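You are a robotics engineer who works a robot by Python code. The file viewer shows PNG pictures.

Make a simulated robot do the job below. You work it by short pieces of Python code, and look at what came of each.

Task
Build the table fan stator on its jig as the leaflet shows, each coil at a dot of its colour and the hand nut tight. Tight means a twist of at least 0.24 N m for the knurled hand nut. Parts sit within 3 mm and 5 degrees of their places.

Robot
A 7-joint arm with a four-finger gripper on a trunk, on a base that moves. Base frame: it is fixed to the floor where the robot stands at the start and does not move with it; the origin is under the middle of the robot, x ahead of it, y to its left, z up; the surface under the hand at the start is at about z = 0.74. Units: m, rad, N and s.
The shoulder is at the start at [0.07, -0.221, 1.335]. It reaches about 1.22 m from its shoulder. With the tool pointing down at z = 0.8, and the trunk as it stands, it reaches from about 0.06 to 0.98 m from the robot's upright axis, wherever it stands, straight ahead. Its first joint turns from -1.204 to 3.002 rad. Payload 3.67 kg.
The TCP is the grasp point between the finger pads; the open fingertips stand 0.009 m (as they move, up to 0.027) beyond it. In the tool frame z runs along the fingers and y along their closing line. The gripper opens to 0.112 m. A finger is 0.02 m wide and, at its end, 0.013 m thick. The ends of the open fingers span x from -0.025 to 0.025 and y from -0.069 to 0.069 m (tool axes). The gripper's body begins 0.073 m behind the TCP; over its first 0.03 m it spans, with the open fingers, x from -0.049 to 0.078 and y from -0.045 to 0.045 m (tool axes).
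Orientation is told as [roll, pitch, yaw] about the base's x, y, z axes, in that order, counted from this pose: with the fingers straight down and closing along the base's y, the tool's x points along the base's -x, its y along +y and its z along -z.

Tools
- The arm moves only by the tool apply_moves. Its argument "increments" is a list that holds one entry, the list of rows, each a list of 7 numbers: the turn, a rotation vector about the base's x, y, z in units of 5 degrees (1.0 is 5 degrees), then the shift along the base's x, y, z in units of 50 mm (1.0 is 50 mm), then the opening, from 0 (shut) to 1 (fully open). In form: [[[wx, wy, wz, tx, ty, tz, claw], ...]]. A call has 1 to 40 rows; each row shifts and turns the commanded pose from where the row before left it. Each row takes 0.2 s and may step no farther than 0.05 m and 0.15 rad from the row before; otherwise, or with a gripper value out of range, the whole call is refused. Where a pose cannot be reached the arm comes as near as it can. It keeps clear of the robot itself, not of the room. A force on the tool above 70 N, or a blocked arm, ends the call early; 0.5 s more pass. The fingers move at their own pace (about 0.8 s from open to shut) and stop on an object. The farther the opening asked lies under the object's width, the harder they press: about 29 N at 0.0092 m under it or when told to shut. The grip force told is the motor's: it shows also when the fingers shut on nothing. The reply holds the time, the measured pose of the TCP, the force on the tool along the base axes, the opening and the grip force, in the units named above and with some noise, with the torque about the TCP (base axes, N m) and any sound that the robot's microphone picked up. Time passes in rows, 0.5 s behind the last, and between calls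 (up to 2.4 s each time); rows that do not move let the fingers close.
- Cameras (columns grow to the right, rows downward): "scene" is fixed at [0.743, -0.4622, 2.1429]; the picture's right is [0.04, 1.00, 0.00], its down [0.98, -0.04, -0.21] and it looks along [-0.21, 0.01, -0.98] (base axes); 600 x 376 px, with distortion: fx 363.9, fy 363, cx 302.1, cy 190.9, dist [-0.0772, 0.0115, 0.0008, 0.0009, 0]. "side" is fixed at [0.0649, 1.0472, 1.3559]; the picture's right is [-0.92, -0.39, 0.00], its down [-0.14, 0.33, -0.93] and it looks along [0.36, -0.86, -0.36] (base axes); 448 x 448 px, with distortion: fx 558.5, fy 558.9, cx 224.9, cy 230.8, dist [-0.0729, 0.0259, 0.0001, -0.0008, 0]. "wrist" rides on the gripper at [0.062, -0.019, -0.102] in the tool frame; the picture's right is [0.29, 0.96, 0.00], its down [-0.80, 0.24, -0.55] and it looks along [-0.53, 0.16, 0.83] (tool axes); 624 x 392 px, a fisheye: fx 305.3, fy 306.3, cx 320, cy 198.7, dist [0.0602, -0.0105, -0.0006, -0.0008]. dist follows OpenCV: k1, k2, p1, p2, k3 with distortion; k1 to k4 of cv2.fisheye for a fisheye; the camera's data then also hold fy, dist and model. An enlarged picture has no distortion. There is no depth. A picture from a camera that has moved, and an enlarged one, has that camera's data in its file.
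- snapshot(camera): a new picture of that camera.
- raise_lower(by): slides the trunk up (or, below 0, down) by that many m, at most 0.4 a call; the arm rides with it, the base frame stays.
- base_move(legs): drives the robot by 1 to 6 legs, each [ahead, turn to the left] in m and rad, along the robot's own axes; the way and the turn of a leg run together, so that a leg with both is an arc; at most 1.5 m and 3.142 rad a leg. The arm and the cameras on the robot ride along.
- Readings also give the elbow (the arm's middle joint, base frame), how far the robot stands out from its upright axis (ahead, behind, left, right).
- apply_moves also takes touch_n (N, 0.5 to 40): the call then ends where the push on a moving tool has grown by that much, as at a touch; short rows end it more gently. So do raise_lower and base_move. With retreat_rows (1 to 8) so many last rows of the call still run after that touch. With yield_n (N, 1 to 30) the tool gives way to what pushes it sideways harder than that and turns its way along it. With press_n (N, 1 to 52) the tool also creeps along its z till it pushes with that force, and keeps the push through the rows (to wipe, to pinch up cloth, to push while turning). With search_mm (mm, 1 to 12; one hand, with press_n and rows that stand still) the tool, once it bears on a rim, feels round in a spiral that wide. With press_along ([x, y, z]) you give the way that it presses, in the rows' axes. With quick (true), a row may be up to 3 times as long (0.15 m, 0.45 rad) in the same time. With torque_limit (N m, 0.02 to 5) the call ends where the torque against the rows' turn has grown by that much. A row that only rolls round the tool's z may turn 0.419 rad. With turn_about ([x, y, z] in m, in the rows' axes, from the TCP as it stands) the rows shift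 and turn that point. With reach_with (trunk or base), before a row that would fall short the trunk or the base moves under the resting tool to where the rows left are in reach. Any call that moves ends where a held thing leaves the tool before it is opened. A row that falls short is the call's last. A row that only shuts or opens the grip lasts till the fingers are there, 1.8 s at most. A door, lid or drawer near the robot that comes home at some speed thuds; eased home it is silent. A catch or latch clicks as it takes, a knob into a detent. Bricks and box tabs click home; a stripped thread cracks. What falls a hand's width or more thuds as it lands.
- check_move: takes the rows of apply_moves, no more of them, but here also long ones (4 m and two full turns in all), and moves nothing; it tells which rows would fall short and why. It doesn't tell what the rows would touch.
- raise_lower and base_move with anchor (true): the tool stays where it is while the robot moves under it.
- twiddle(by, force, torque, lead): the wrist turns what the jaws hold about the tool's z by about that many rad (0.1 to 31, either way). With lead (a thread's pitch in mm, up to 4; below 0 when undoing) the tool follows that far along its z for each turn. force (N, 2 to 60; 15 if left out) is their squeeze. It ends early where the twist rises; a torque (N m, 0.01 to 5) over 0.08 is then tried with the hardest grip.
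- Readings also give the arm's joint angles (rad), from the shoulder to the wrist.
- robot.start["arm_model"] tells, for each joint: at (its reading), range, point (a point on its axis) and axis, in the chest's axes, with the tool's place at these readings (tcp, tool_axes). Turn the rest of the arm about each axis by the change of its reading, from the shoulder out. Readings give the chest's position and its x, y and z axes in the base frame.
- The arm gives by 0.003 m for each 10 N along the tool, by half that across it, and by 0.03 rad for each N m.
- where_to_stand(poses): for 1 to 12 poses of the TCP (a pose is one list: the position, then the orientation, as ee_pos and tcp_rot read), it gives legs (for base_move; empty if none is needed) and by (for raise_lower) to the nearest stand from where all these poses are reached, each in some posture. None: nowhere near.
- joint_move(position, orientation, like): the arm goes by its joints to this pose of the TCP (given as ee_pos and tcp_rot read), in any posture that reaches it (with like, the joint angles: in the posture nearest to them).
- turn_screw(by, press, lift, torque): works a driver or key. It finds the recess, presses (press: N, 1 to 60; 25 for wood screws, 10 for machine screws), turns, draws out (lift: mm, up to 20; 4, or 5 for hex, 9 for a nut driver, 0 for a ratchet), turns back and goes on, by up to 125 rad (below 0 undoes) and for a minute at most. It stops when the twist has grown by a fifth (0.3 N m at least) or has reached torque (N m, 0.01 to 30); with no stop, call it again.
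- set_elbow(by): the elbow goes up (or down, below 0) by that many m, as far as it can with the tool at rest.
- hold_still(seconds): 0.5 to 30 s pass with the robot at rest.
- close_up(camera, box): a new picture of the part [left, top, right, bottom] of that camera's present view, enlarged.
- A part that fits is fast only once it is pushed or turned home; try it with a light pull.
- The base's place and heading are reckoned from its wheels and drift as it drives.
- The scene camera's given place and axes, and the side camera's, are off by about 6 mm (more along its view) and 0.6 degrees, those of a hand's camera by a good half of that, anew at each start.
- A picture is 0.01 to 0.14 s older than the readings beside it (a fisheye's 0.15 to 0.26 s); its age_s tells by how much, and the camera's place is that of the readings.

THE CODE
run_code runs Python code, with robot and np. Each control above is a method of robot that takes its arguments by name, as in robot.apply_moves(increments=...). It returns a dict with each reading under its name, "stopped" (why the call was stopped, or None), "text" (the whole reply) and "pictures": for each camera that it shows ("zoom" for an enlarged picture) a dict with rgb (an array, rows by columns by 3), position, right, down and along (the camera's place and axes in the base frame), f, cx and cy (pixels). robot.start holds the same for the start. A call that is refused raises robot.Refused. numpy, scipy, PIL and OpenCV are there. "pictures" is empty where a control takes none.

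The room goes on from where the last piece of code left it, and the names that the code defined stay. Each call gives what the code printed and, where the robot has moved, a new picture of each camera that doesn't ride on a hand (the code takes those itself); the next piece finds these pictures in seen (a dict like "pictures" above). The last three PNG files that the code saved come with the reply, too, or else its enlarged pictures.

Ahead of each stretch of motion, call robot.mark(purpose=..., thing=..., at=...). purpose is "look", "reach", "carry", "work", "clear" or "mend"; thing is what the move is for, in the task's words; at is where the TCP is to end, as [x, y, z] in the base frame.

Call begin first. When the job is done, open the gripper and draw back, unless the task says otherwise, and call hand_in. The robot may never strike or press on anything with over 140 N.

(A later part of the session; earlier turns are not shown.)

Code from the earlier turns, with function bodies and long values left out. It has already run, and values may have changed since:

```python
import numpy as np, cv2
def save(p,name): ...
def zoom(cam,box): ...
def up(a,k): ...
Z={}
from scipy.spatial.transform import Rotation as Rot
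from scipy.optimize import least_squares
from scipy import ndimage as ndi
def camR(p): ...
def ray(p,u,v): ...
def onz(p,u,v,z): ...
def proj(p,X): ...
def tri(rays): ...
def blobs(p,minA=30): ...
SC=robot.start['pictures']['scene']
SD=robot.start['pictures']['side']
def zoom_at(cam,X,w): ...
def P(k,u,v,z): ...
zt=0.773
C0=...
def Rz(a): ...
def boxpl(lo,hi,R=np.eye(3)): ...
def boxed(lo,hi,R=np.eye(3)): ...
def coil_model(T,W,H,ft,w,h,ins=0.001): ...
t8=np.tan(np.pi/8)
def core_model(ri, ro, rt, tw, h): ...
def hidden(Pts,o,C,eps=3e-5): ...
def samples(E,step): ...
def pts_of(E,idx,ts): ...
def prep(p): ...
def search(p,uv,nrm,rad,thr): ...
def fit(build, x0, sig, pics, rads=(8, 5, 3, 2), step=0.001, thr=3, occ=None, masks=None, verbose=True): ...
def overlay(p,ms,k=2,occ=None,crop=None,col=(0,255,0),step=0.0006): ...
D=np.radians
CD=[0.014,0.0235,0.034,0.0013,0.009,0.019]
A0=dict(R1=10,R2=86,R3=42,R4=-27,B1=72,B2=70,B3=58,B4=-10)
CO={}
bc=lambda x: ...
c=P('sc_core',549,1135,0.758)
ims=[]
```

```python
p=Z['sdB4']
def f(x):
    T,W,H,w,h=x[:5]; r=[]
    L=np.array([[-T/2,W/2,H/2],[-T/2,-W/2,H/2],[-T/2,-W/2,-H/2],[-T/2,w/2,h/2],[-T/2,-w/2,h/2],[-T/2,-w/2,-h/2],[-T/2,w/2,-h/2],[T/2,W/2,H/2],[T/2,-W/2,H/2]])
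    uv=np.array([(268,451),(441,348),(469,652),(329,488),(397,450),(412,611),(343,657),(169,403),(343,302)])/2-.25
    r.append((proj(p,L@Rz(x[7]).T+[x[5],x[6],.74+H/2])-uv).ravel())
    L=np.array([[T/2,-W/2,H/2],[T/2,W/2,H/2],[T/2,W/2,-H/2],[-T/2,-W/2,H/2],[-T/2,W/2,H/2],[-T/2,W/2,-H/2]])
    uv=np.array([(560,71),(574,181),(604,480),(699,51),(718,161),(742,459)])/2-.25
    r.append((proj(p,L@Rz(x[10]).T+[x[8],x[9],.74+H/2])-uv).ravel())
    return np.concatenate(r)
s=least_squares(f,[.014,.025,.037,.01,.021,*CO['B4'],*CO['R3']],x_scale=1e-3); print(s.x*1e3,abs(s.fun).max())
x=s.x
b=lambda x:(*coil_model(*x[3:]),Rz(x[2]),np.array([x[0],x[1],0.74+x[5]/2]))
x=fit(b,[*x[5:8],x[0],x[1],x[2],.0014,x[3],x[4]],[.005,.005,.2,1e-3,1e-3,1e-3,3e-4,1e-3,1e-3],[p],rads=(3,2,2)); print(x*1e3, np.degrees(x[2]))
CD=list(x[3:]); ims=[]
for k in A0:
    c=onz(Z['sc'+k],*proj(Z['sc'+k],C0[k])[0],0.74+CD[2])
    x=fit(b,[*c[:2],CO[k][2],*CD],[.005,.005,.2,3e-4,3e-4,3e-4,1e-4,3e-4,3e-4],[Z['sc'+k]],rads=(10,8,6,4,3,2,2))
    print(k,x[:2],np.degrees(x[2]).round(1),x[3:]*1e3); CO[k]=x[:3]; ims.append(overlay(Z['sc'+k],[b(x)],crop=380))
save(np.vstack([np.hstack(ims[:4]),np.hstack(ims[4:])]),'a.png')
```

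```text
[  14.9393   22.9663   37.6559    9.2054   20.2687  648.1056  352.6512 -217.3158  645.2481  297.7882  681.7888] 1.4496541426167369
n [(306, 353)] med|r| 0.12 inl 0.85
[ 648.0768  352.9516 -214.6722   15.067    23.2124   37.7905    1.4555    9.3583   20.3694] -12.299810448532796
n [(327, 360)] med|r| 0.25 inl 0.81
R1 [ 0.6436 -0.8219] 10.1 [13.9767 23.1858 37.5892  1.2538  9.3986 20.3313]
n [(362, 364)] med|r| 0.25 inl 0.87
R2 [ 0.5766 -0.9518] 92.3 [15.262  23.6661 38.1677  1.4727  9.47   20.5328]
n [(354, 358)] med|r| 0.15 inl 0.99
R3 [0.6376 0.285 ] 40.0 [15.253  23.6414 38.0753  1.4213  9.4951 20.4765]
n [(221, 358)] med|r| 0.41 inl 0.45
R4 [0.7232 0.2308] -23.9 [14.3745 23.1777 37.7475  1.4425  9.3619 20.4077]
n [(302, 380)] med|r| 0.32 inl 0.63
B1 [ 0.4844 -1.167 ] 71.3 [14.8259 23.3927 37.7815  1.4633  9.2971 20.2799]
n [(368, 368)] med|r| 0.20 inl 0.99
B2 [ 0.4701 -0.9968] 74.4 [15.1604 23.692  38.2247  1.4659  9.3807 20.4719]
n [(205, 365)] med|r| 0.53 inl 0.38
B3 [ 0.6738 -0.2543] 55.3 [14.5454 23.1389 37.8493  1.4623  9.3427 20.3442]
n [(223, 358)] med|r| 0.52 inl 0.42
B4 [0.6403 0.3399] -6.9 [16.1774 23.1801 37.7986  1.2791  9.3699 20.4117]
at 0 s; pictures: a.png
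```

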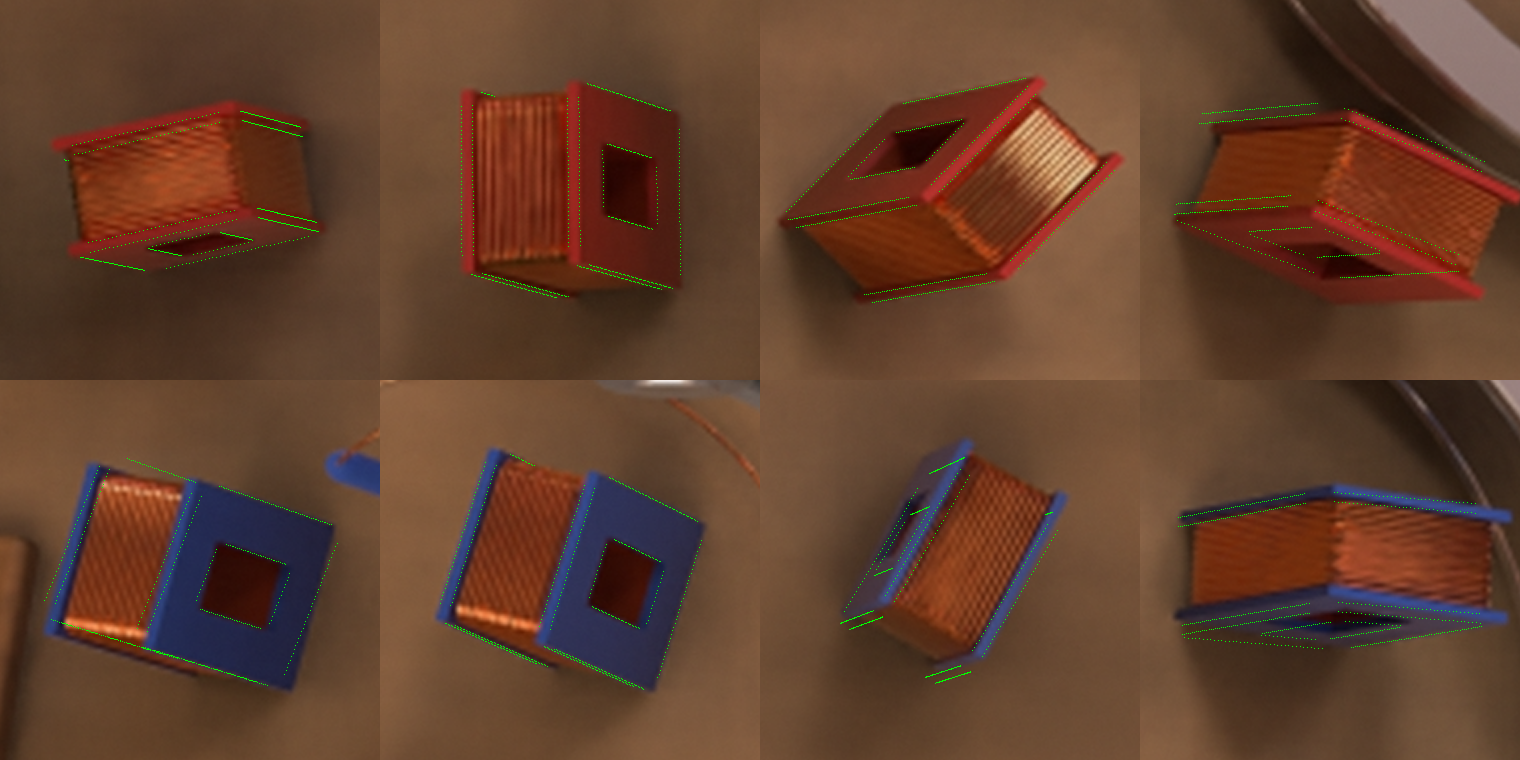

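```python
import itertools
def grads(p,s=1.2):
    key='_g%.1f'%s
    if key not in p:
        im=cv2.GaussianBlur(p['rgb'].astype(np.float32),(0,0),s); p[key]=(cv2.Sobel(im,-1,1,0)/8,cv2.Sobel(im,-1,0,1)/8)
    return p[key]
def coarse(p,m,poses,occ=None,s=1.2,step=0.0015,cap=12):
    E,C,R,t=m; idx,ts=samples(E,step); L,T=pts_of(E,idx,ts); T=T/np.linalg.norm(T,axis=1)[:,None]
    vis=~hidden(L,R.T@(p['position']-t),C)
    if occ: vis&=~hidden(L@R.T+t,np.array(p['position']),occ)
    L=L[vis];T=T[vis]; uv=proj(p,L@R.T+t); tv=proj(p,(L+1e-4*T)@R.T+t)-uv; tv/=np.linalg.norm(tv,axis=1)[:,None]; n=np.c_[tv[:,1],-tv[:,0]]
    gx,gy=grads(p,s); sc=[]
    for i in range(0,len(poses),2000):
        Wp=np.concatenate([L@R_.T+t_ for R_,t_ in poses[i:i+2000]]); uv=proj(p,Wp).reshape(-1,len(L),2).astype(np.float32)
        a=cv2.remap(gx,uv[...,0],uv[...,1],cv2.INTER_LINEAR);b=cv2.remap(gy,uv[...,0],uv[...,1],cv2.INTER_LINEAR)
        g=np.linalg.norm(a*n[None,:,0,None]+b*n[None,:,1,None],axis=2); sc.append(np.sqrt(np.minimum(g,cap)).mean(1))
    return np.concatenate(sc)
def coarse_xya(p,m,x,rxy,dxy,ra,da,**kw):
    G=[(x[0]+a,x[1]+b,x[2]+c) for a in np.arange(-rxy,rxy+1e-9,dxy) for b in np.arange(-rxy,rxy+1e-9,dxy) for c in D(np.arange(-ra,ra+1e-9,da))]
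    sc=coarse(p,m,[(Rz(g[2]),np.array([g[0],g[1],m[3][2]])) for g in G],**kw); return np.array(G[sc.argmax()])
CD=[.015,.0235,.038,.0015,.0095,.0205]; CM=coil_model(*CD); ZT=0.74
bco=lambda x:(*CM,Rz(x[2]),np.array([x[0],x[1],ZT+.019]))
for k in A0:
    p=Z['sc'+k]; x=coarse_xya(p,bco(CO[k]),CO[k],.004,.0004,8,2)
    x=fit(bco,x,[.005,.005,.2],[p],rads=(3,2,2)); CO[k]=x; print(k,x[:2],np.degrees(x[2]).round(1))
def circ(r,z,c=(0,0),n=48):
    a=np.arange(n+1)*2*np.pi/n; r=r*(1+(np.pi/n)**2/3); q=np.c_[c[0]+r*np.cos(a),c[1]+r*np.sin(a),np.full(n+1,z)]
    return [(q[i],q[i+1]) for i in range(n)]
def prism(r,z0,z1,n=8,c=(0,0)):
    a=np.arange(n)*2*np.pi/n; N=np.c_[np.cos(a),np.sin(a),0*a]
    return np.vstack([N,[0,0,1],[0,0,-1]]),np.r_[r+N[:,:2]@np.array(c),z1,-z0]
def octa(r,z): return [(Rz(k*np.pi/4)@[r,-r*t8,z],Rz(k*np.pi/4)@[r,r*t8,z]) for k in range(8)]
def jig_model(rd,dr,rp,hp,ra,ha,hs): # origin plate top
    E=[]
    for k in range(8): E+=circ(dr,0,(rd*np.cos(k*np.pi/4),rd*np.sin(k*np.pi/4)),20)
    E+=circ(rp,0)+circ(rp,hp)+octa(ra,ha)+octa(ra,hp)
    E+=[(Rz(k*np.pi/4)@[ra,ra*t8,hp],Rz(k*np.pi/4)@[ra,ra*t8,ha]) for k in range(8)]
    C=[prism(rp-.0002,0,hp,32),prism(ra,hp,ha),prism(.0045,ha,hs,12)]
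    return E,C
bj=lambda x:(*jig_model(*x[3:],.066),Rz(x[2]),np.array([x[0],x[1],.746]))
ims=[]
for k,c in (('sc_jig',(.592,-.6092)),('w_jig',(.5917,-.6012)),('side_jig',(.5938,-.5735))):
    x=fit(bj,[*c,D(-5.4),.0665,.0062,.0295,.011,.0265,.031],[.005,.005,.1,.001,.001,.002,.002,.001,.002],[Z[k]],rads=(8,5,3,2,2),thr=2); print(k,x[:2],np.degrees(x[2]),x[3:]*1e3)
    ims.append(overlay(Z[k],[bj(x)],crop=660))
save(np.hstack(ims),'a.png')
def ring_model(ri,R0,h):  # origin top centre
    E=octa(ri,0)+octa(ri,-h)+circ(R0,0,n=96)+circ(R0,-h,n=96)
    C=[]
    for k in range(8):
        a=k*np.pi/4+D(np.linspace(-22.5,22.5,13)); N=np.c_[np.cos(a),np.sin(a),0*a]
        C.append((np.vstack([N,[0,0,1],[0,0,-1],Rz(k*np.pi/4)@[-1,0,0],Rz(k*np.pi/4+D(23))@[0,1,0],Rz(k*np.pi/4-D(23))@[0,-1,0]]),np.r_[[R0-.0001]*13,0,h,-ri,0,0]))
    return E,C
Z['sc_ring']=zoom_at('scene',[.5706,-.377,.76],60)
br=lambda x:(*ring_model(*x[3:]),Rz(x[2]),np.array([x[0],x[1],.76]))
x=fit(br,[.5706,-.377,D(8),.047,.0595,.02],[.005,.005,.1,.001,.001,.0005],[Z['sc_ring']],rads=(8,5,3,2,2),thr=2); print('ring',x[:2],np.degrees(x[2]),x[3:]*1e3); RING=x
print(np.array([onz(Z['side_jig'],u/2,v/2,z) for u,v,z in [(1334-896,388,.777),(1336-896,243,.812),(1336-896,243,.810)]]))
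```

```text
n [(358, 365)] med|r| 0.40 inl 0.89
R1 [ 0.643 -0.822] 9.9
n [(368, 369)] med|r| 0.47 inl 0.76
R2 [ 0.5765 -0.9517] 91.8
n [(360, 363)] med|r| 0.31 inl 0.82
R3 [0.6375 0.2849] 40.2
n [(361, 363)] med|r| 0.43 inl 0.87
R4 [0.7257 0.2326] -30.0
n [(367, 374)] med|r| 0.33 inl 0.98
B1 [ 0.4854 -1.1671] 78.9
n [(373, 373)] med|r| 0.45 inl 0.96
B2 [ 0.4701 -0.9968] 74.5
n [(347, 370)] med|r| 0.51 inl 0.83
B3 [ 0.6719 -0.254 ] 57.8
n [(362, 363)] med|r| 0.38 inl 0.93
B4 [0.6398 0.3416] -12.0
n [(543, 630)] med|r| 0.19 inl 0.80
sc_jig [ 0.5921 -0.6093] -5.4280304180252035 [66.4571  6.24   28.6145 11.7479 26.7911 30.6963]
n [(618, 656)] med|r| 0.10 inl 0.90
w_jig [ 0.5918 -0.6012] -5.629021831247927 [67.0347  6.3353 30.5179 11.9227 27.0608 31.1203]
n [(600, 632)] med|r| 0.27 inl 0.88
side_jig [ 0.5925 -0.5713] -5.89115140941084 [64.8507  6.0417 29.6332 11.5965 26.202  30.2559]
n [(848, 903)] med|r| 0.15 inl 0.92
ring [ 0.5703 -0.377 ] 8.041792475200628 [47.6185 59.4581 19.2478]
[[ 0.5913 -0.5695  0.777 ]
 [ 0.5896 -0.5626  0.812 ]
 [ 0.5915 -0.5686  0.81  ]]
at 0 s; pictures: a.png
```

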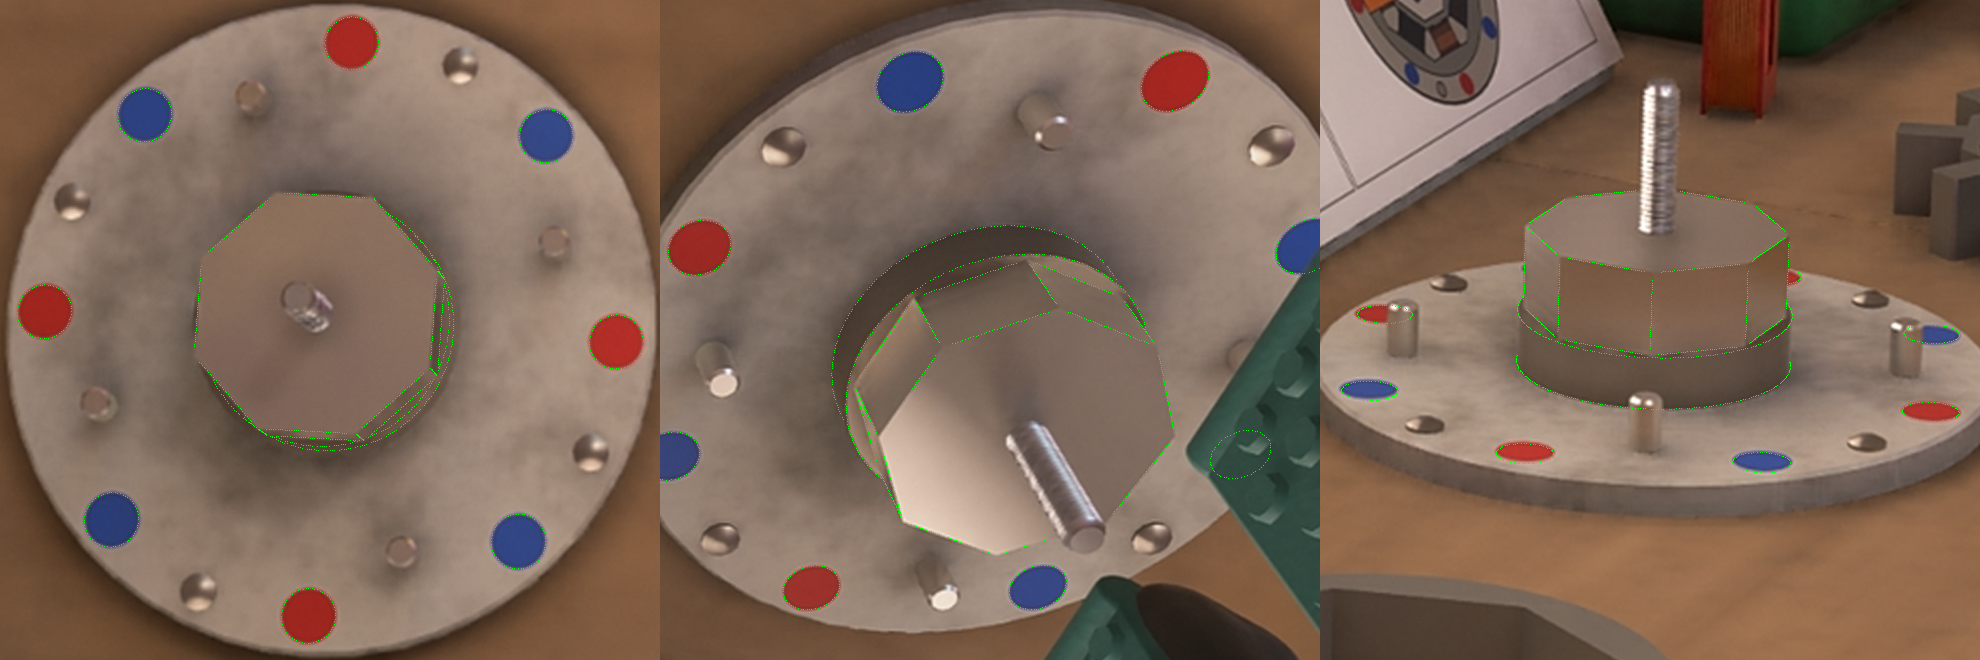

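```python
def ortho(p,x0,x1,y0,y1,z,res=0.0005):
    xs=np.arange(x0,x1,res);ys=np.arange(y0,y1,res);X,Y=np.meshgrid(xs,ys,indexing='ij')
    uv=proj(p,np.c_[X.ravel(),Y.ravel(),np.full(X.size,z)]).reshape(*X.shape,2).astype(np.float32)
    im=cv2.remap(p['rgb'],uv[...,0],uv[...,1],cv2.INTER_CUBIC)
    return im,(lambda q:np.c_[(np.atleast_2d(q)[:,1]-y0)/res,(np.atleast_2d(q)[:,0]-x0)/res].round().astype(np.int32))
R0=np.diag([-1.,1,-1])
YAW=dict(R1=-170.1,R2=-88.2,R3=-139.8,R4=-30,B1=-101.1,B2=-105.5,B3=57.8,B4=-12)
def pickpose(k,xc=0.0175,z=0.785): 
    R=Rz(D(YAW[k]))@R0; return np.r_[CO[k][:2],z]-R[:,0]*xc
def draw(im,f,t,yaw,w=0.034):
    R=Rz(D(yaw))@R0
    for sx in(-1,1):
        for sy in(-1,1):
            q=np.array([[sx*a,sy*b,0] for a,b in((.005,w/2),(.025,w/2),(.025,w/2+.013),(.005,w/2+.013))])@R.T+t; cv2.polylines(im,[f(q)],True,(0,255,0),1)
    q=np.array([[-.049,-.045,0],[.078,-.045,0],[.078,.045,0],[-.049,.045,0]])@R.T+t; cv2.polylines(im,[f(q)],True,(0,255,255),1)
Z['mL']=zoom('scene',[400,200,560,300]); Z['mR']=zoom('scene',[75,175,235,275])
a,fa=ortho(Z['mL'],.45,.85,.05,.45,.762); b_,fb=ortho(Z['mR'],.38,.78,-1.32,-.72,.76)
for k in YAW:
    for im,f in((a,fa),(b_,fb)): draw(im,f,pickpose(k),YAW[k])
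save(np.hstack([b_,a]),'a.png')
poses=[[*pickpose(k),0,0,D(YAW[k])] for k in YAW]
for k,q in zip(YAW,poses): print(k,np.array(q),robot.where_to_stand(poses=[q])['text'])
print(robot.where_to_stand(poses=poses)['text'])
print('table edge',P('s2',0,853,.74),P('s4',600,57,.74),P('s6',966,1567,.74))
Z['mM']=zoom('scene',[170,220,330,320]); save(up(Z['mM']['rgb'],2),'b.png')
```

```text
R1 [ 0.6258 -0.825   0.785   0.      0.     -2.9688] legs: [[0.0, -0.785], [0.1061, 0.0], [0.0, 0.785]]
by: 0.0
R2 [ 0.577  -0.9692  0.785   0.      0.     -1.5394] legs: [[0.0, -1.107], [0.1677, 0.0], [0.0, 1.107]]
by: 0.0
R3 [ 0.6242  0.2736  0.785   0.      0.     -2.44  ] legs: []
by: -0.1
R4 [ 0.7408  0.2238  0.785   0.      0.     -0.5236] legs: [[0.0, 0.785], [0.1061, 0.0], [0.0, -0.785]]
by: 0.0
B1 [ 0.482  -1.1843  0.785   0.      0.     -1.7645] legs: [[0.0, -1.107], [0.3354, 0.0], [0.0, 1.107]]
by: 0.0
B2 [ 0.4654 -1.0136  0.785   0.      0.     -1.8413] legs: [[0.0, -1.107], [0.1677, 0.0], [0.0, 1.107]]
by: 0.0
B3 [ 0.6812 -0.2392  0.785   0.      0.      1.0088] legs: []
by: 0.0
B4 [ 0.6569  0.338   0.785   0.      0.     -0.2094] legs: [[0.0, 0.785], [0.1061, 0.0], [0.0, -0.785]]
by: 0.0
legs: [[0.0, -0.785], [0.2121, 0.0], [0.0, 1.047]]
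by: -0.2
table edge [ 0.3821 -1.2269  0.74  ] [ 0.47   -0.3006  0.74  ] [0.5395 0.4279 0.74  ]
at 0 s; pictures: scene, side, b.png
```

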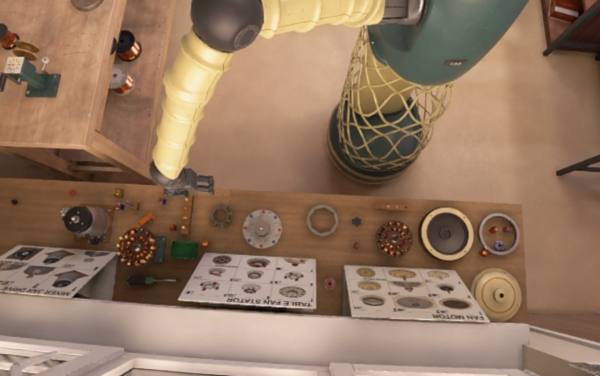

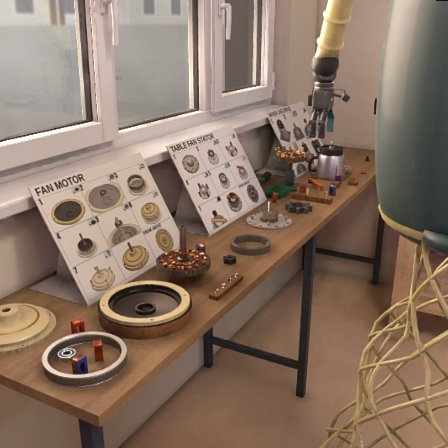

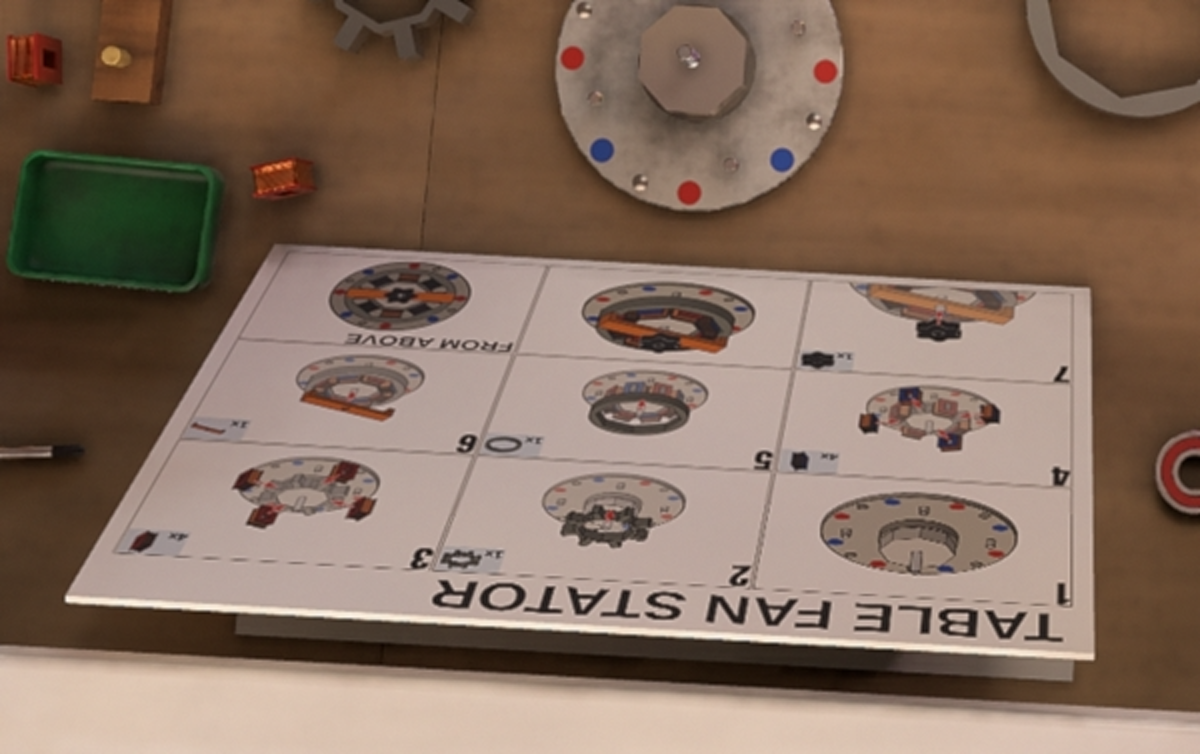

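View /workdir/runs/start0/a.png

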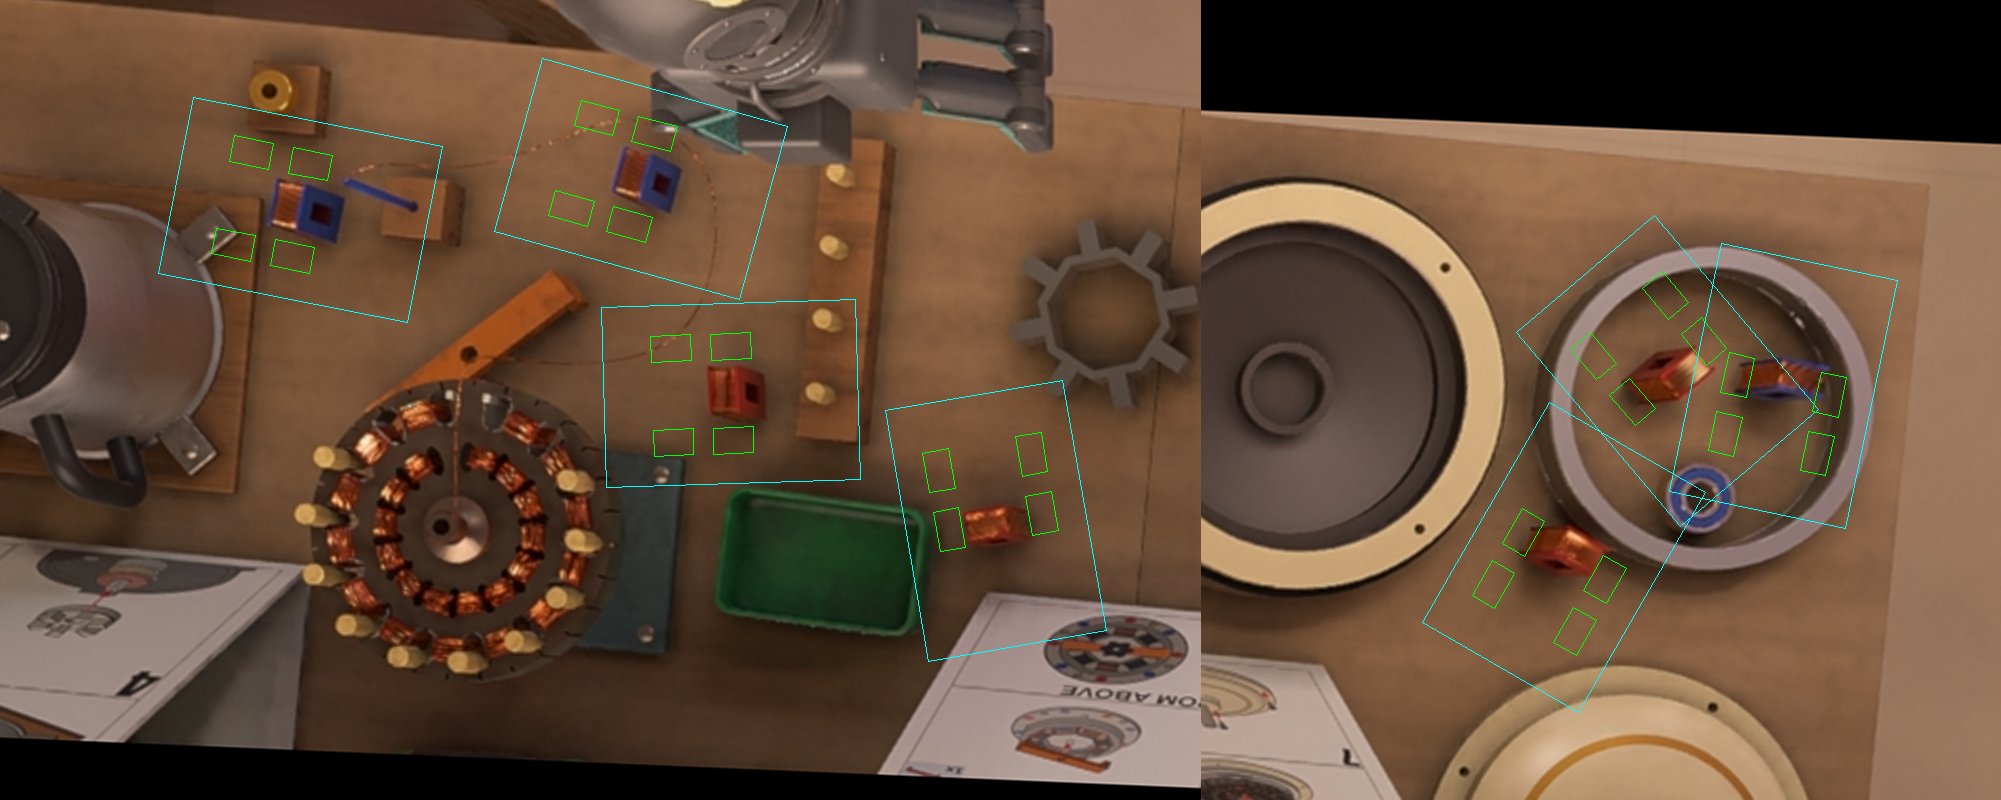

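```python
AM=robot.start['arm_model']; qa=np.array(AM['at']); QR=np.array(AM['range']); AP=np.array(AM['point']); AX=np.array(AM['axis']); AX/=np.linalg.norm(AX,axis=1)[:,None]
def fk(q):
    R=np.eye(3);t=np.zeros(3);pts=[]
    for i in range(7):
        pts.append(R@AP[i]+t); Ri=Rot.from_rotvec(AX[i]*(q[i]-qa[i])).as_matrix(); t=t+R@(AP[i]-Ri@AP[i]); R=R@Ri
    return R@np.array(AM['tcp'])+t,R@np.array(AM['tool_axes']).T,np.array(pts)
print('links',np.linalg.norm(AP[3]-AP[1]),np.linalg.norm(AP[5]-AP[3]))
for q4 in (0.035,.2,.4,.6,.8,1.,1.5,2.5):
    q=qa.copy();q[3]=q4;_,_,pt=fk(q);print(q4,round(np.linalg.norm(pt[5]-pt[1]),3),end='; ')
print()
for st in ([0,0,0,0],[.15,-.15,.262,-.2],[.10,-.17,0,-.15],[.10,-.17,.3,-.15],[.10,-.2,.4,-.15],[.08,-.2,.5,-.12]):
    sh=np.array([st[0],st[1],1.335+st[3]])+Rz(st[2])@[.07,-.221,0]
    print(st,sh,{k:round(np.linalg.norm(pickpose(k)+[0,0,.2215]-sh),3) for k in ('B1','R2','R3','R4','B4','B3')},'jig',round(np.linalg.norm([.592,-.605,1.01]-sh),3))
bl=[P('mM',274,244,.743),P('mM',1090,288,.743)];print('leaflet foot',bl)
for z in(.94,.96,.98): print(z,P('mM',66,599,z),P('mM',1094,655,z),np.linalg.norm(P('mM',66,599,z)-P('mM',1094,655,z)),np.linalg.norm(bl[0]-bl[1]))
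```

```text
links 0.5212537769647334 0.4814544838299878
0.035 1.001; 0.2 1.002; 0.4 0.995; 0.6 0.977; 0.8 0.95; 1.0 0.913; 1.5 0.782; 2.5 0.387; 
[0, 0, 0, 0] [ 0.07  -0.221  1.335] {'B1': np.float64(1.098), 'R2': np.float64(0.962), 'R3': np.float64(0.812), 'R4': np.float64(0.869), 'B4': np.float64(0.875), 'B3': np.float64(0.694)} jig 0.725
[0.15, -0.15, 0.262, -0.2] [ 0.2749 -0.3453  1.135 ] {'B1': np.float64(0.874), 'R2': np.float64(0.705), 'R3': np.float64(0.722), 'R4': np.float64(0.747), 'B4': np.float64(0.793), 'B3': np.float64(0.439)} jig 0.429
[0.1, -0.17, 0, -0.15] [ 0.17  -0.391  1.185] {'B1': np.float64(0.871), 'R2': np.float64(0.729), 'R3': np.float64(0.825), 'R4': np.float64(0.858), 'B4': np.float64(0.895), 'B3': np.float64(0.562)} jig 0.504
[0.1, -0.17, 0.3, -0.15] [ 0.2322 -0.3604  1.185 ] {'B1': np.float64(0.879), 'R2': np.float64(0.722), 'R3': np.float64(0.767), 'R4': np.float64(0.795), 'B4': np.float64(0.837), 'B3': np.float64(0.498)} jig 0.469
[0.1, -0.2, 0.4, -0.15] [ 0.2505 -0.3763  1.185 ] {'B1': np.float64(0.859), 'R2': np.float64(0.7), 'R3': np.float64(0.771), 'R4': np.float64(0.795), 'B4': np.float64(0.841), 'B3': np.float64(0.486)} jig 0.447
[0.08, -0.2, 0.5, -0.12] [ 0.2474 -0.3604  1.215 ] {'B1': np.float64(0.882), 'R2': np.float64(0.723), 'R3': np.float64(0.766), 'R4': np.float64(0.793), 'B4': np.float64(0.836), 'B3': np.float64(0.496)} jig 0.47
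leaflet foot [array([ 0.6751, -0.831 ,  0.743 ]), array([ 0.7152, -0.4102,  0.743 ])]
0.94 [ 0.8327 -0.8671  0.94  ] [ 0.8746 -0.4235  0.94  ] 0.44558171551664155 0.4227633246262023
0.96 [ 0.8312 -0.8604  0.96  ] [ 0.8724 -0.4241  0.96  ] 0.43817325736523 0.4227633246262023
0.98 [ 0.8297 -0.8536  0.98  ] [ 0.8702 -0.4248  0.98  ] 0.43076479921381866 0.4227633246262023
at 0 s; pictures: none, as the robot has not moved
```

```python
import time
def rows_from(p0,y0,wps,g=1.0):
    rows=[];p=np.array(p0,float);y=y0
    for q,yy in wps:
        rows.append([0,0,(yy-y)/5,*((np.array(q)-p)/.05),g]);p=np.array(q);y=yy
    return rows
def test(st,wps):
    w=[(Rz(-st[2])@(np.array(q)-[st[0],st[1],st[3]]),y-np.degrees(st[2])) for q,y in wps]
    return robot.check_move(increments=[rows_from(robot.start['ee_pos'],0,w)])
JC=np.array([.592,-.605,.746])
def placepose(a,r=.072,z=.792): return np.array([JC[0]+r*np.cos(D(a)),JC[1]+r*np.sin(D(a)),z])
st=[.10,-.19,.3,-.05]
t0=time.time()
for k in YAW:
    q=pickpose(k); r=test(st,[([.59,-.6,.9],0),(q+[0,0,.13],YAW[k]),(q,YAW[k])]); print(k,r['text'][:500])
print(r.keys(),time.time()-t0)
for a in(-5.4,39.6,84.6,129.6,174.6,-50.4,-95.4,-140.4,-185.4,-230.4):
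    r=test(st,[([.59,-.6,.9],0),(placepose(a,z=.87),a),(placepose(a),a),(placepose(a,.055),a)]); print(a,r['text'][:300])
```

```text
R1 every row is in reach
R2 every row is in reach
R3 every row is in reach
R4 every row is in reach
B1 every row is in reach
B2 every row is in reach
B3 every row is in reach
B4 every row is in reach
dict_keys(['stopped', 'text', 'every row is in reach', 'pictures']) 2.2666826248168945
-5.4 every row is in reach
39.6 every row is in reach
84.6 every row is in reach
129.6 every row is in reach
174.6 every row is in reach
-50.4 every row is in reach
-95.4 every row is in reach
-140.4 every row is in reach
-185.4 every row is in reach
-230.4 every row is in reach
at 0 s; pictures: scene, side
```

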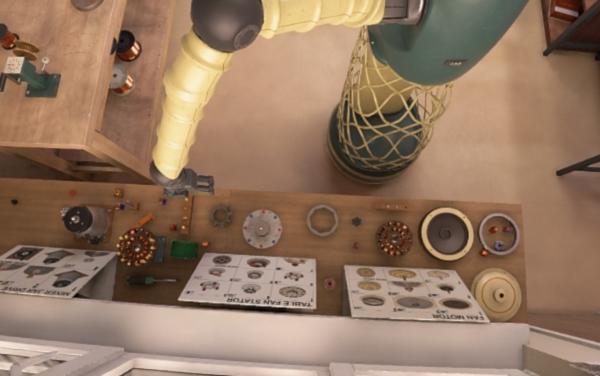

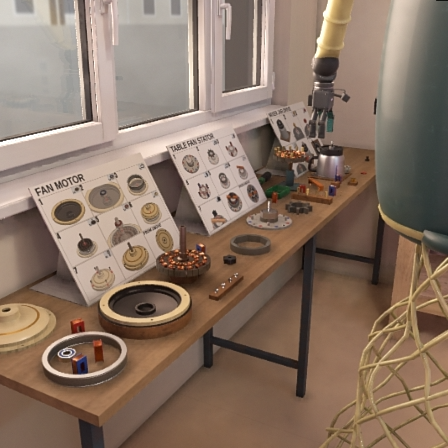

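```python
for st in ([.11,-.2,.3,0],[.11,-.2,.15,0],[0,0,0,0]):
    print(st)
    for k in ('R3','R4','B4','B1'):
        q=pickpose(k); r=test(st,[([.59,-.6,.9],0),(q+[0,0,.13],YAW[k]),(q,YAW[k])]); print(' ',k,r['text'][:200])
Z['w_f1']=zoom('wrist',[100,70,220,230]);Z['w_f2']=zoom('wrist',[410,155,560,335])
ims=[]
for k,s in(('w_f1',-1),('w_f2',1)):
    p=Z[k]; E=[]
    for x in(-.025,-.005,.005,.025): E.append((np.array([x,s*.0561,-.03]),np.array([x,s*.0561,.009])))
    for z in(.009,0): E.append((np.array([-.03,s*.0561,z]),np.array([.03,s*.0561,z])))
    ims.append(overlay(p,[(E,[],R0,np.array([.4822,-.799,1.0148]))],k=1.5,step=.0002))
save(np.hstack(ims),'a.png')
for i in range(4):
    r=robot.snapshot(camera='wrist');p=r['pictures']['wrist'];print(p['position'],p['right'],p['along'],list(r.keys()))
```

```text
[0.11, -0.2, 0.3, 0]
  R3 every row is in reach
  R4 every row is in reach
  B4 every row is in reach
  B1 every row is in reach
[0.11, -0.2, 0.15, 0]
  R3 every row is in reach
  R4 every row is in reach
  B4 would fall short: row 3 (row 3: the arm would meet the robot's body; short by 0.032 m and 0.0 rad; the last pose is in reach with the trunk moved by -0.1 m; with reach_with the robot looks for a place
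  B1 every row is in reach
[0, 0, 0, 0]
  R3 would fall short: row 2, 3 (row 2: the arm would meet the robot's body; short by 0.273 m and 0.768 rad; another posture of the arm reaches the last pose; with reach_with the robot looks for a place fr
  R4 every row is in reach
  B4 every row is in reach
  B1 would fall short: row 2, 3 (row 2: the arm is stretched; short by 0.075 m and 0.209 rad; no clear posture reaches the last pose from here; with reach_with the robot looks for a place from which the ro
[ 0.4202 -0.818   1.1165] [-0.2877  0.9577  0.0009] [ 0.5297  0.1599 -0.833 ] ['stopped', 'text', 'taken', 'pictures']
[ 0.4202 -0.818   1.1165] [-0.2877  0.9577  0.0009] [ 0.5297  0.1599 -0.833 ] ['stopped', 'text', 'taken', 'pictures']
[ 0.4202 -0.818   1.1165] [-0.2877  0.9577  0.0009] [ 0.5297  0.1599 -0.833 ] ['stopped', 'text', 'taken', 'pictures']
[ 0.4202 -0.818   1.1165] [-0.2877  0.9577  0.0009] [ 0.5297  0.1599 -0.833 ] ['stopped', 'text', 'taken', 'pictures']
at 0 s; pictures: scene, side, a.png
```

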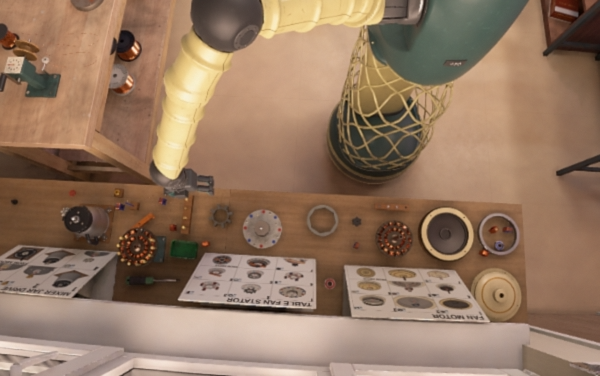

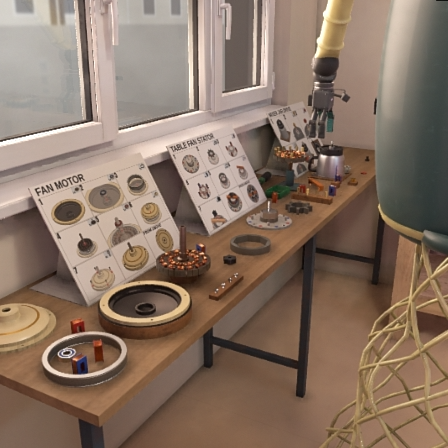

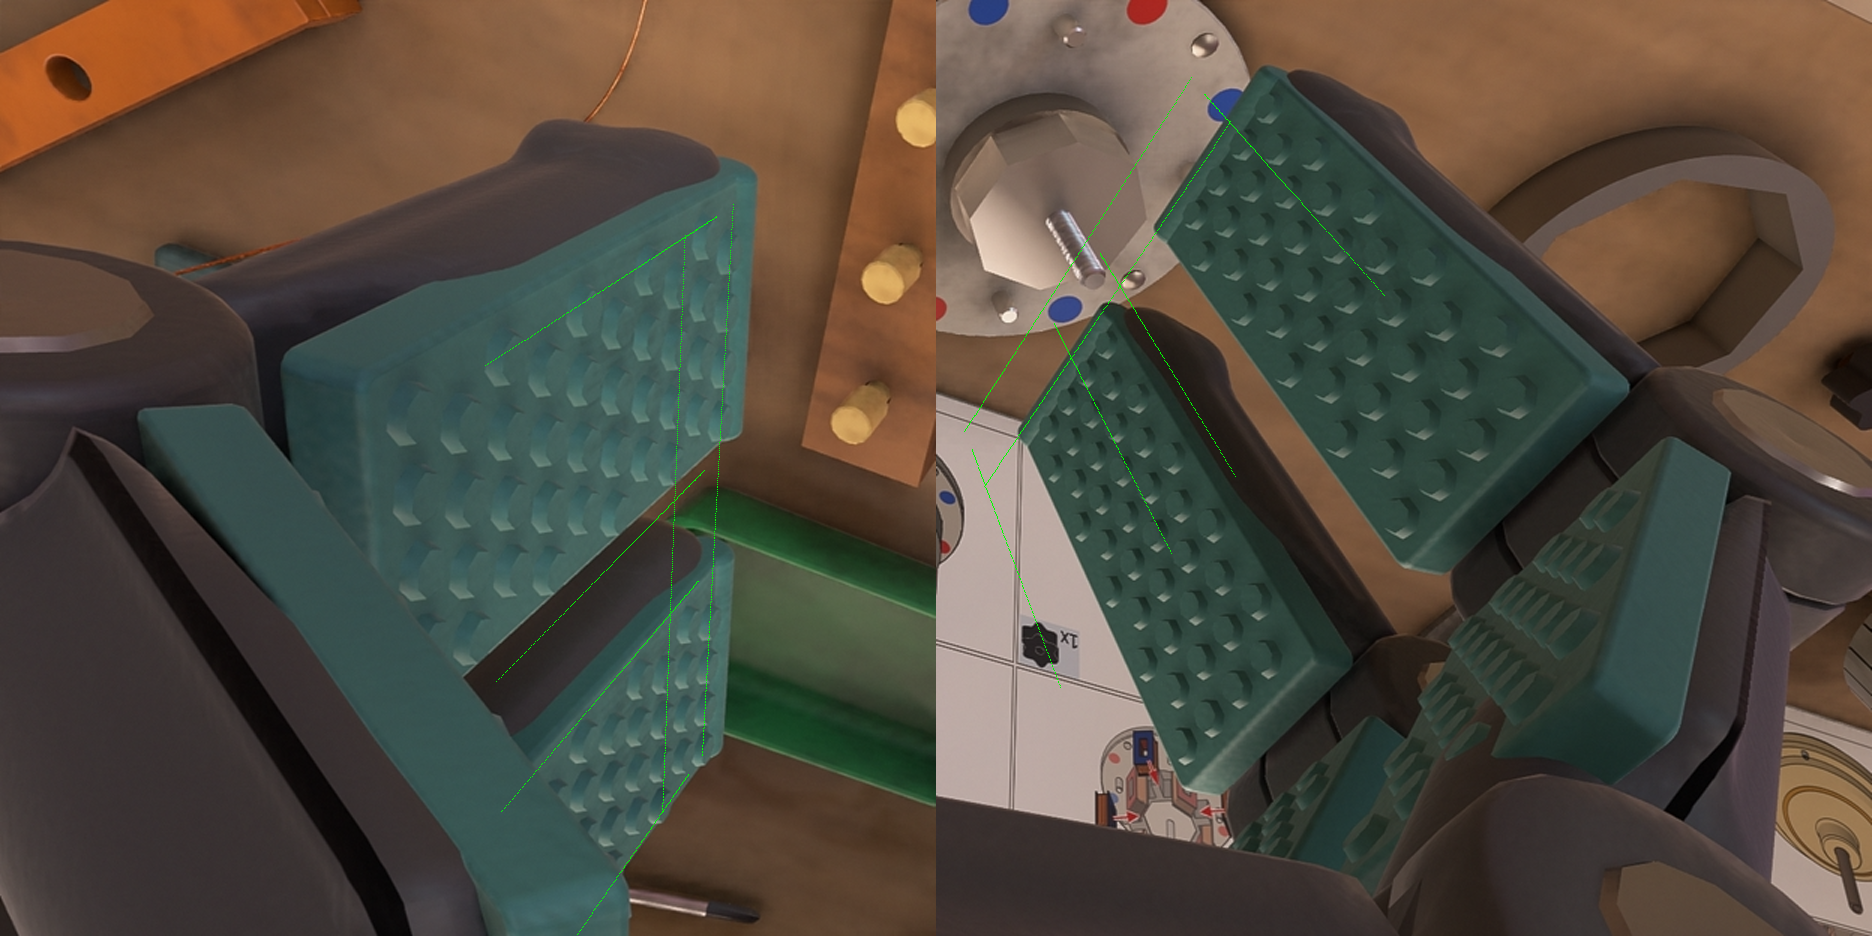

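```python
st=[.11,-.18,.33,0]
ok=True
for k in ('R3','R4','B4','B1'):
    q=pickpose(k); r=test(st,[([.59,-.6,.9],0),(q+[0,0,.13],YAW[k]),(q,YAW[k])]); ok&=r['text'].startswith('every'); print(' ',k,r['text'][:200])
if ok:
    a=np.arctan2(st[1],st[0])
    robot.mark(purpose='reach',thing='stator core',at=[0.482,-0.799,1.015])
    r=robot.base_move(legs=[[0,a],[float(np.hypot(st[0],st[1])),0],[0,st[2]-a]],anchor=True); print(r['text']); LAST=r
    p=robot.snapshot(camera='wrist')['pictures']['wrist']; print({k:v for k,v in p.items() if k!='rgb'}); save(p,'w.png')
```

```text
R3 every row is in reach
  R4 every row is in reach
  B4 every row is in reach
  B1 every row is in reach
t: 24.2
ee_pos: [0.4809, -0.8, 1.0155]
tcp_rot: [0.0, -0.003, 0.007]
wrist_force: [0.4, 0.1, 0.6]
ft_torque: [0.0, 0.01, 0.03]
grip_width: 0.1122
grasp_force: 0.0
joint angles: [2.962, 0.7, -1.347, 2.248, 0.216, -0.176, -1.286]
elbow: [0.4387, -0.6862, 1.7036]
trunk travel left (down, up): [-0.784, 0.056]
robot x, y, heading: [0.1072, -0.1798, 0.341]
stands out: [0.28, 0.28, 0.3, 0.787]
chest position: [0.1097, -0.1839, 1.3362]
chest axes: [[0.9445, 0.3284, 0.0002], [-0.3284, 0.9445, 0.0006], [0.0, -0.0006, 1.0]]
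{'position': array([ 0.4201, -0.8182,  1.1161]), 'right': array([-0.2948,  0.9556, -0.0016]), 'down': array([0.7921, 0.2454, 0.559 ]), 'along': array([ 0.5345,  0.1635, -0.8292]), 'f': 305.3, 'cx': 320.0, 'cy': 198.7, 'fy': 306.3, 'dist': array([ 0.0602, -0.0105, -0.0006, -0.0008]), 'model': 'fisheye', 'age_s': 0.228}
at 24 s; pictures: scene, side, w.png
```

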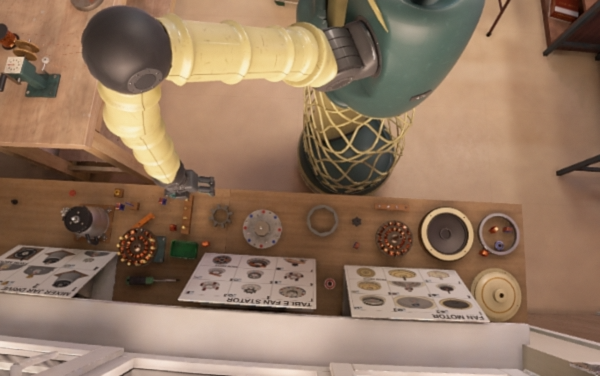

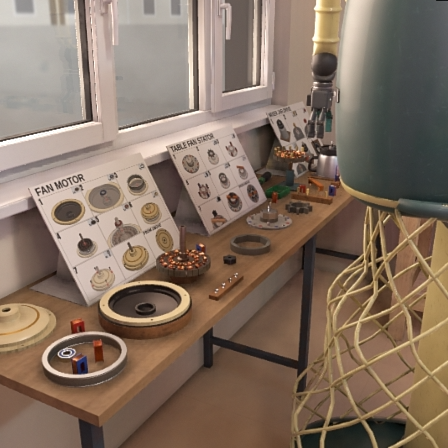

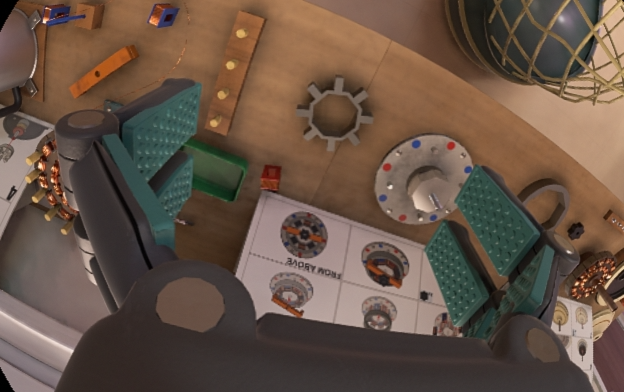

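```python
RD=[]   # (cam R, cam pos, ee_pos, tcp_rot)
p0=Z['w_core']; RD.append((camR(p0),np.array(p0['position']),np.array(robot.start['ee_pos']),np.array(robot.start['tcp_rot'])))
def toolR(rpy): return Rot.from_euler('xyz',rpy).as_matrix()@R0
def upd_mount():
    global RTC,TTC
    RTC=Rot.from_matrix([toolR(d[3]).T@d[0] for d in RD]).mean().as_matrix()
    TTC=np.mean([(d[0]@RTC.T).T@(d[1]-d[2]) for d in RD],0)
VIEW=0
def after(r,add=True):
    global LAST,WP,HR,HT,VIEW
    LAST=r; WP=robot.snapshot(camera='wrist')['pictures']['wrist']; VIEW+=1
    if add: RD.append((camR(WP),np.array(WP['position']),np.array(r['ee_pos']),np.array(r['tcp_rot'])))
    HR=camR(WP)@RTC.T; HT=WP['position']-HR@TTC
upd_mount(); after(LAST); upd_mount()
RTC=(Rz(.0003)@R0).T@camR(p0); TTC=np.array([.0618,-.0186,-.1016]); after(LAST,False)
print(RTC,TTC,HT)
# true camera = tool pose * (RTC*exp(HE[:3]), TTC+HE[3:])
HE=np.zeros(6)
def corr(p,he=None):
    he=HE if he is None else he
    q=dict(p); Rn,tn=p.get('nom',(camR(p),np.array(p['position']))); q['nom']=(Rn,tn); Rt=Rn@RTC.T
    R=Rt@Rot.from_rotvec(he[:3]).as_matrix()@RTC; q['position']=tn+Rt@he[3:]; q['right'],q['down'],q['along']=R.T; return q
def handof(p):
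    Rn,tn=p.get('nom',(camR(p),np.array(p['position']))); R=Rn@RTC.T; return R,tn-R@TTC
obs=[('w_f1',-1,[(756,172),(744,435),(734,542),(722,750)]),('w_f2',1,[(329,64),(217,230),(172,302),(82,437)])]
def f(x):
    r=[]
    for k,s,uv in obs:
        p=corr(Z[k],x[:6]); R,t=handof(p); L=np.array([[a,s*(.0561+x[8]),.009] for a in(x[6],x[7],-x[7],-x[6])])
        r.append((proj(p,L@R.T+t)-(np.array(uv)+.5)/1.5+.5).ravel()/1.5)
    return np.r_[np.concatenate(r),x[:3]/.005,x[3:6]/.003,(x[6]-.0245)/.0005,(x[7]-.005)/.001,(x[8]-.0005)/.0007]
s=least_squares(f,np.r_[np.zeros(6),.0245,.005,0],x_scale=1e-3); print(s.x*1e3,s.fun); HE=s.x[:6].copy()
def wzoom(pts,pad=1.15,minw=60):
    uv=proj(corr(WP),pts); lo=np.maximum(uv.min(0),0);hi=np.minimum(uv.max(0),[623,391]); c=(lo+hi)/2; w=min(max((hi-lo).max()*pad,minw),390)
    c=np.clip(c,w/2,[624-w/2,392-w/2]); p=corr(zoom('wrist',[c[0]-w/2,c[1]-w/2,c[0]+w/2,c[1]+w/2])); p['view']=VIEW; return p
def mpts(m): return np.array(m[0]).reshape(-1,3)@m[2].T+m[3]
def pose6(x): return Rot.from_rotvec([x[4],x[5],0]).as_matrix()@Rz(x[3]),np.array(x[:3])
def tipz(w): return .009+np.sqrt(.057**2-(w/2-.0145)**2)-np.sqrt(.057**2-(.0561-.0145)**2)
def hand_occ(w,R=None,t=None,m=.0008):
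    R=HR if R is None else R; t=HT if t is None else t; tz=tipz(w); C=[boxpl([-.035,-.04,-.16],[.031,.04,-.071])]
    for sx in(-1,1):
        for sy in(-1,1):
            xs=sorted([sx*(.0045-m),sx*(.025+m)]); ys=sorted([sy*(w/2-m),sy*(w/2+.014+m)])
            C.append(boxpl([xs[0],ys[0],tz-.058],[xs[1],ys[1],tz+m]))
            a=np.array([0,sy*.022,-.078]);b=np.array([0,sy*(w/2+.008),tz-.049]);d=(b-a)/np.linalg.norm(b-a);Rl=np.array([[1,0,0],np.cross(d,[1,0,0]),d]).T;o=Rl.T@a
            C.append(boxpl([xs[0]-.001,o[1]-.0095,o[2]-.01],[xs[1]+.001,o[1]+.0095,o[2]+.066],Rl))
    return [(n@R.T,d+(n@R.T)@t) for n,d in C]
KD=[.027,.031,.047,.009,.02]; KM=core_model(*KD); JD=[.0665,.00625,.030,.012,.02675,.031]; JM=jig_model(*JD,.065)
SIG6=[.01,.01,.01,.1,.01,.01]
CAL=[]
def measure(M,x,name=None,sig=SIG6,rxy=0,rads=(6,4,3,2),occ=None,p=None,thr=2,ra=0,verbose=True,step=.001):
    b=lambda x:(*M,*pose6(x)); x=np.array(x,float)
    if p is None: p=wzoom(mpts(b(x)),pad=1.15+(.35 if rxy else 0))
    oc=hand_occ(LAST['grip_width'])+(occ or [])
    if rxy:
        px=np.linalg.norm(x[:3]-p['position'])/p['f']; dxy=max(rxy/14,1.5*px)
        g=coarse_xya(p,b(x),[x[0],x[1],x[3]],rxy,dxy,ra,2,occ=oc,s=max(1.2,dxy/px*.7)); x[[0,1,3]]=g
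    x=fit(b,x,sig,[p],rads=rads,thr=thr,occ=[oc],verbose=False,step=step); l=fit.last
    if verbose: print(name,'pos',(x[:3]*1e3).round(2),'ang',np.degrees(x[3:]).round(2),'n',len(l['r']),'med %.2f inl %.2f'%(np.median(abs(l['r'])),l['inl']))
    if name:
        _,I,q,n,_=l['obs'][0]; CAL.append(dict(name=name,p={k:v for k,v in p.items() if not k.startswith('_')},idx=l['idx'][I],ts=l['ts'][I],q=q,n=n,x=x.copy(),w=LAST['grip_width']))
    measure.im=overlay(p,[b(x)],k=1,occ=oc,step=.0012); measure.p=p
    return x
XK=measure(KM,[.536,-.763,.76,D(11.6),0,0],'core',rxy=.012); a=measure.im
XJ=measure(JM,[.592,-.603,.746,D(-5.5),0,0],'jig',rxy=.012); save(np.hstack([a,measure.im]),'w.png')
```

```text
[[ 0.2874 -0.798  -0.5297]
 [ 0.9578  0.2389  0.1597]
 [-0.0009 -0.5533  0.833 ]] [ 0.0618 -0.0186 -0.1016] [ 0.4825 -0.7992  1.0149]
[ 3.4897  2.3294  4.0328 -4.18   -2.9805  3.2245 25.1145  4.7779  0.4776] [ 0.667  -1.1471 -1.2011  0.7072  0.3156  1.4268  0.1875 -0.9642 -0.0515  0.3524  0.0759  1.05   -0.5182 -0.0589  0.4139 -1.4572  0.6979  0.4659  0.8066
 -1.3933 -0.9935  1.0748  1.2291 -0.2221 -0.032 ]
core pos [ 532.48 -770.85  759.29] ang [11.03 -0.04 -0.07] n 1021 med 0.33 inl 0.88
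jig pos [ 590.07 -612.37  746.48] ang [-6.06 -0.02 -0.15] n 605 med 0.21 inl 0.88
at 24 s; pictures: w.png
```

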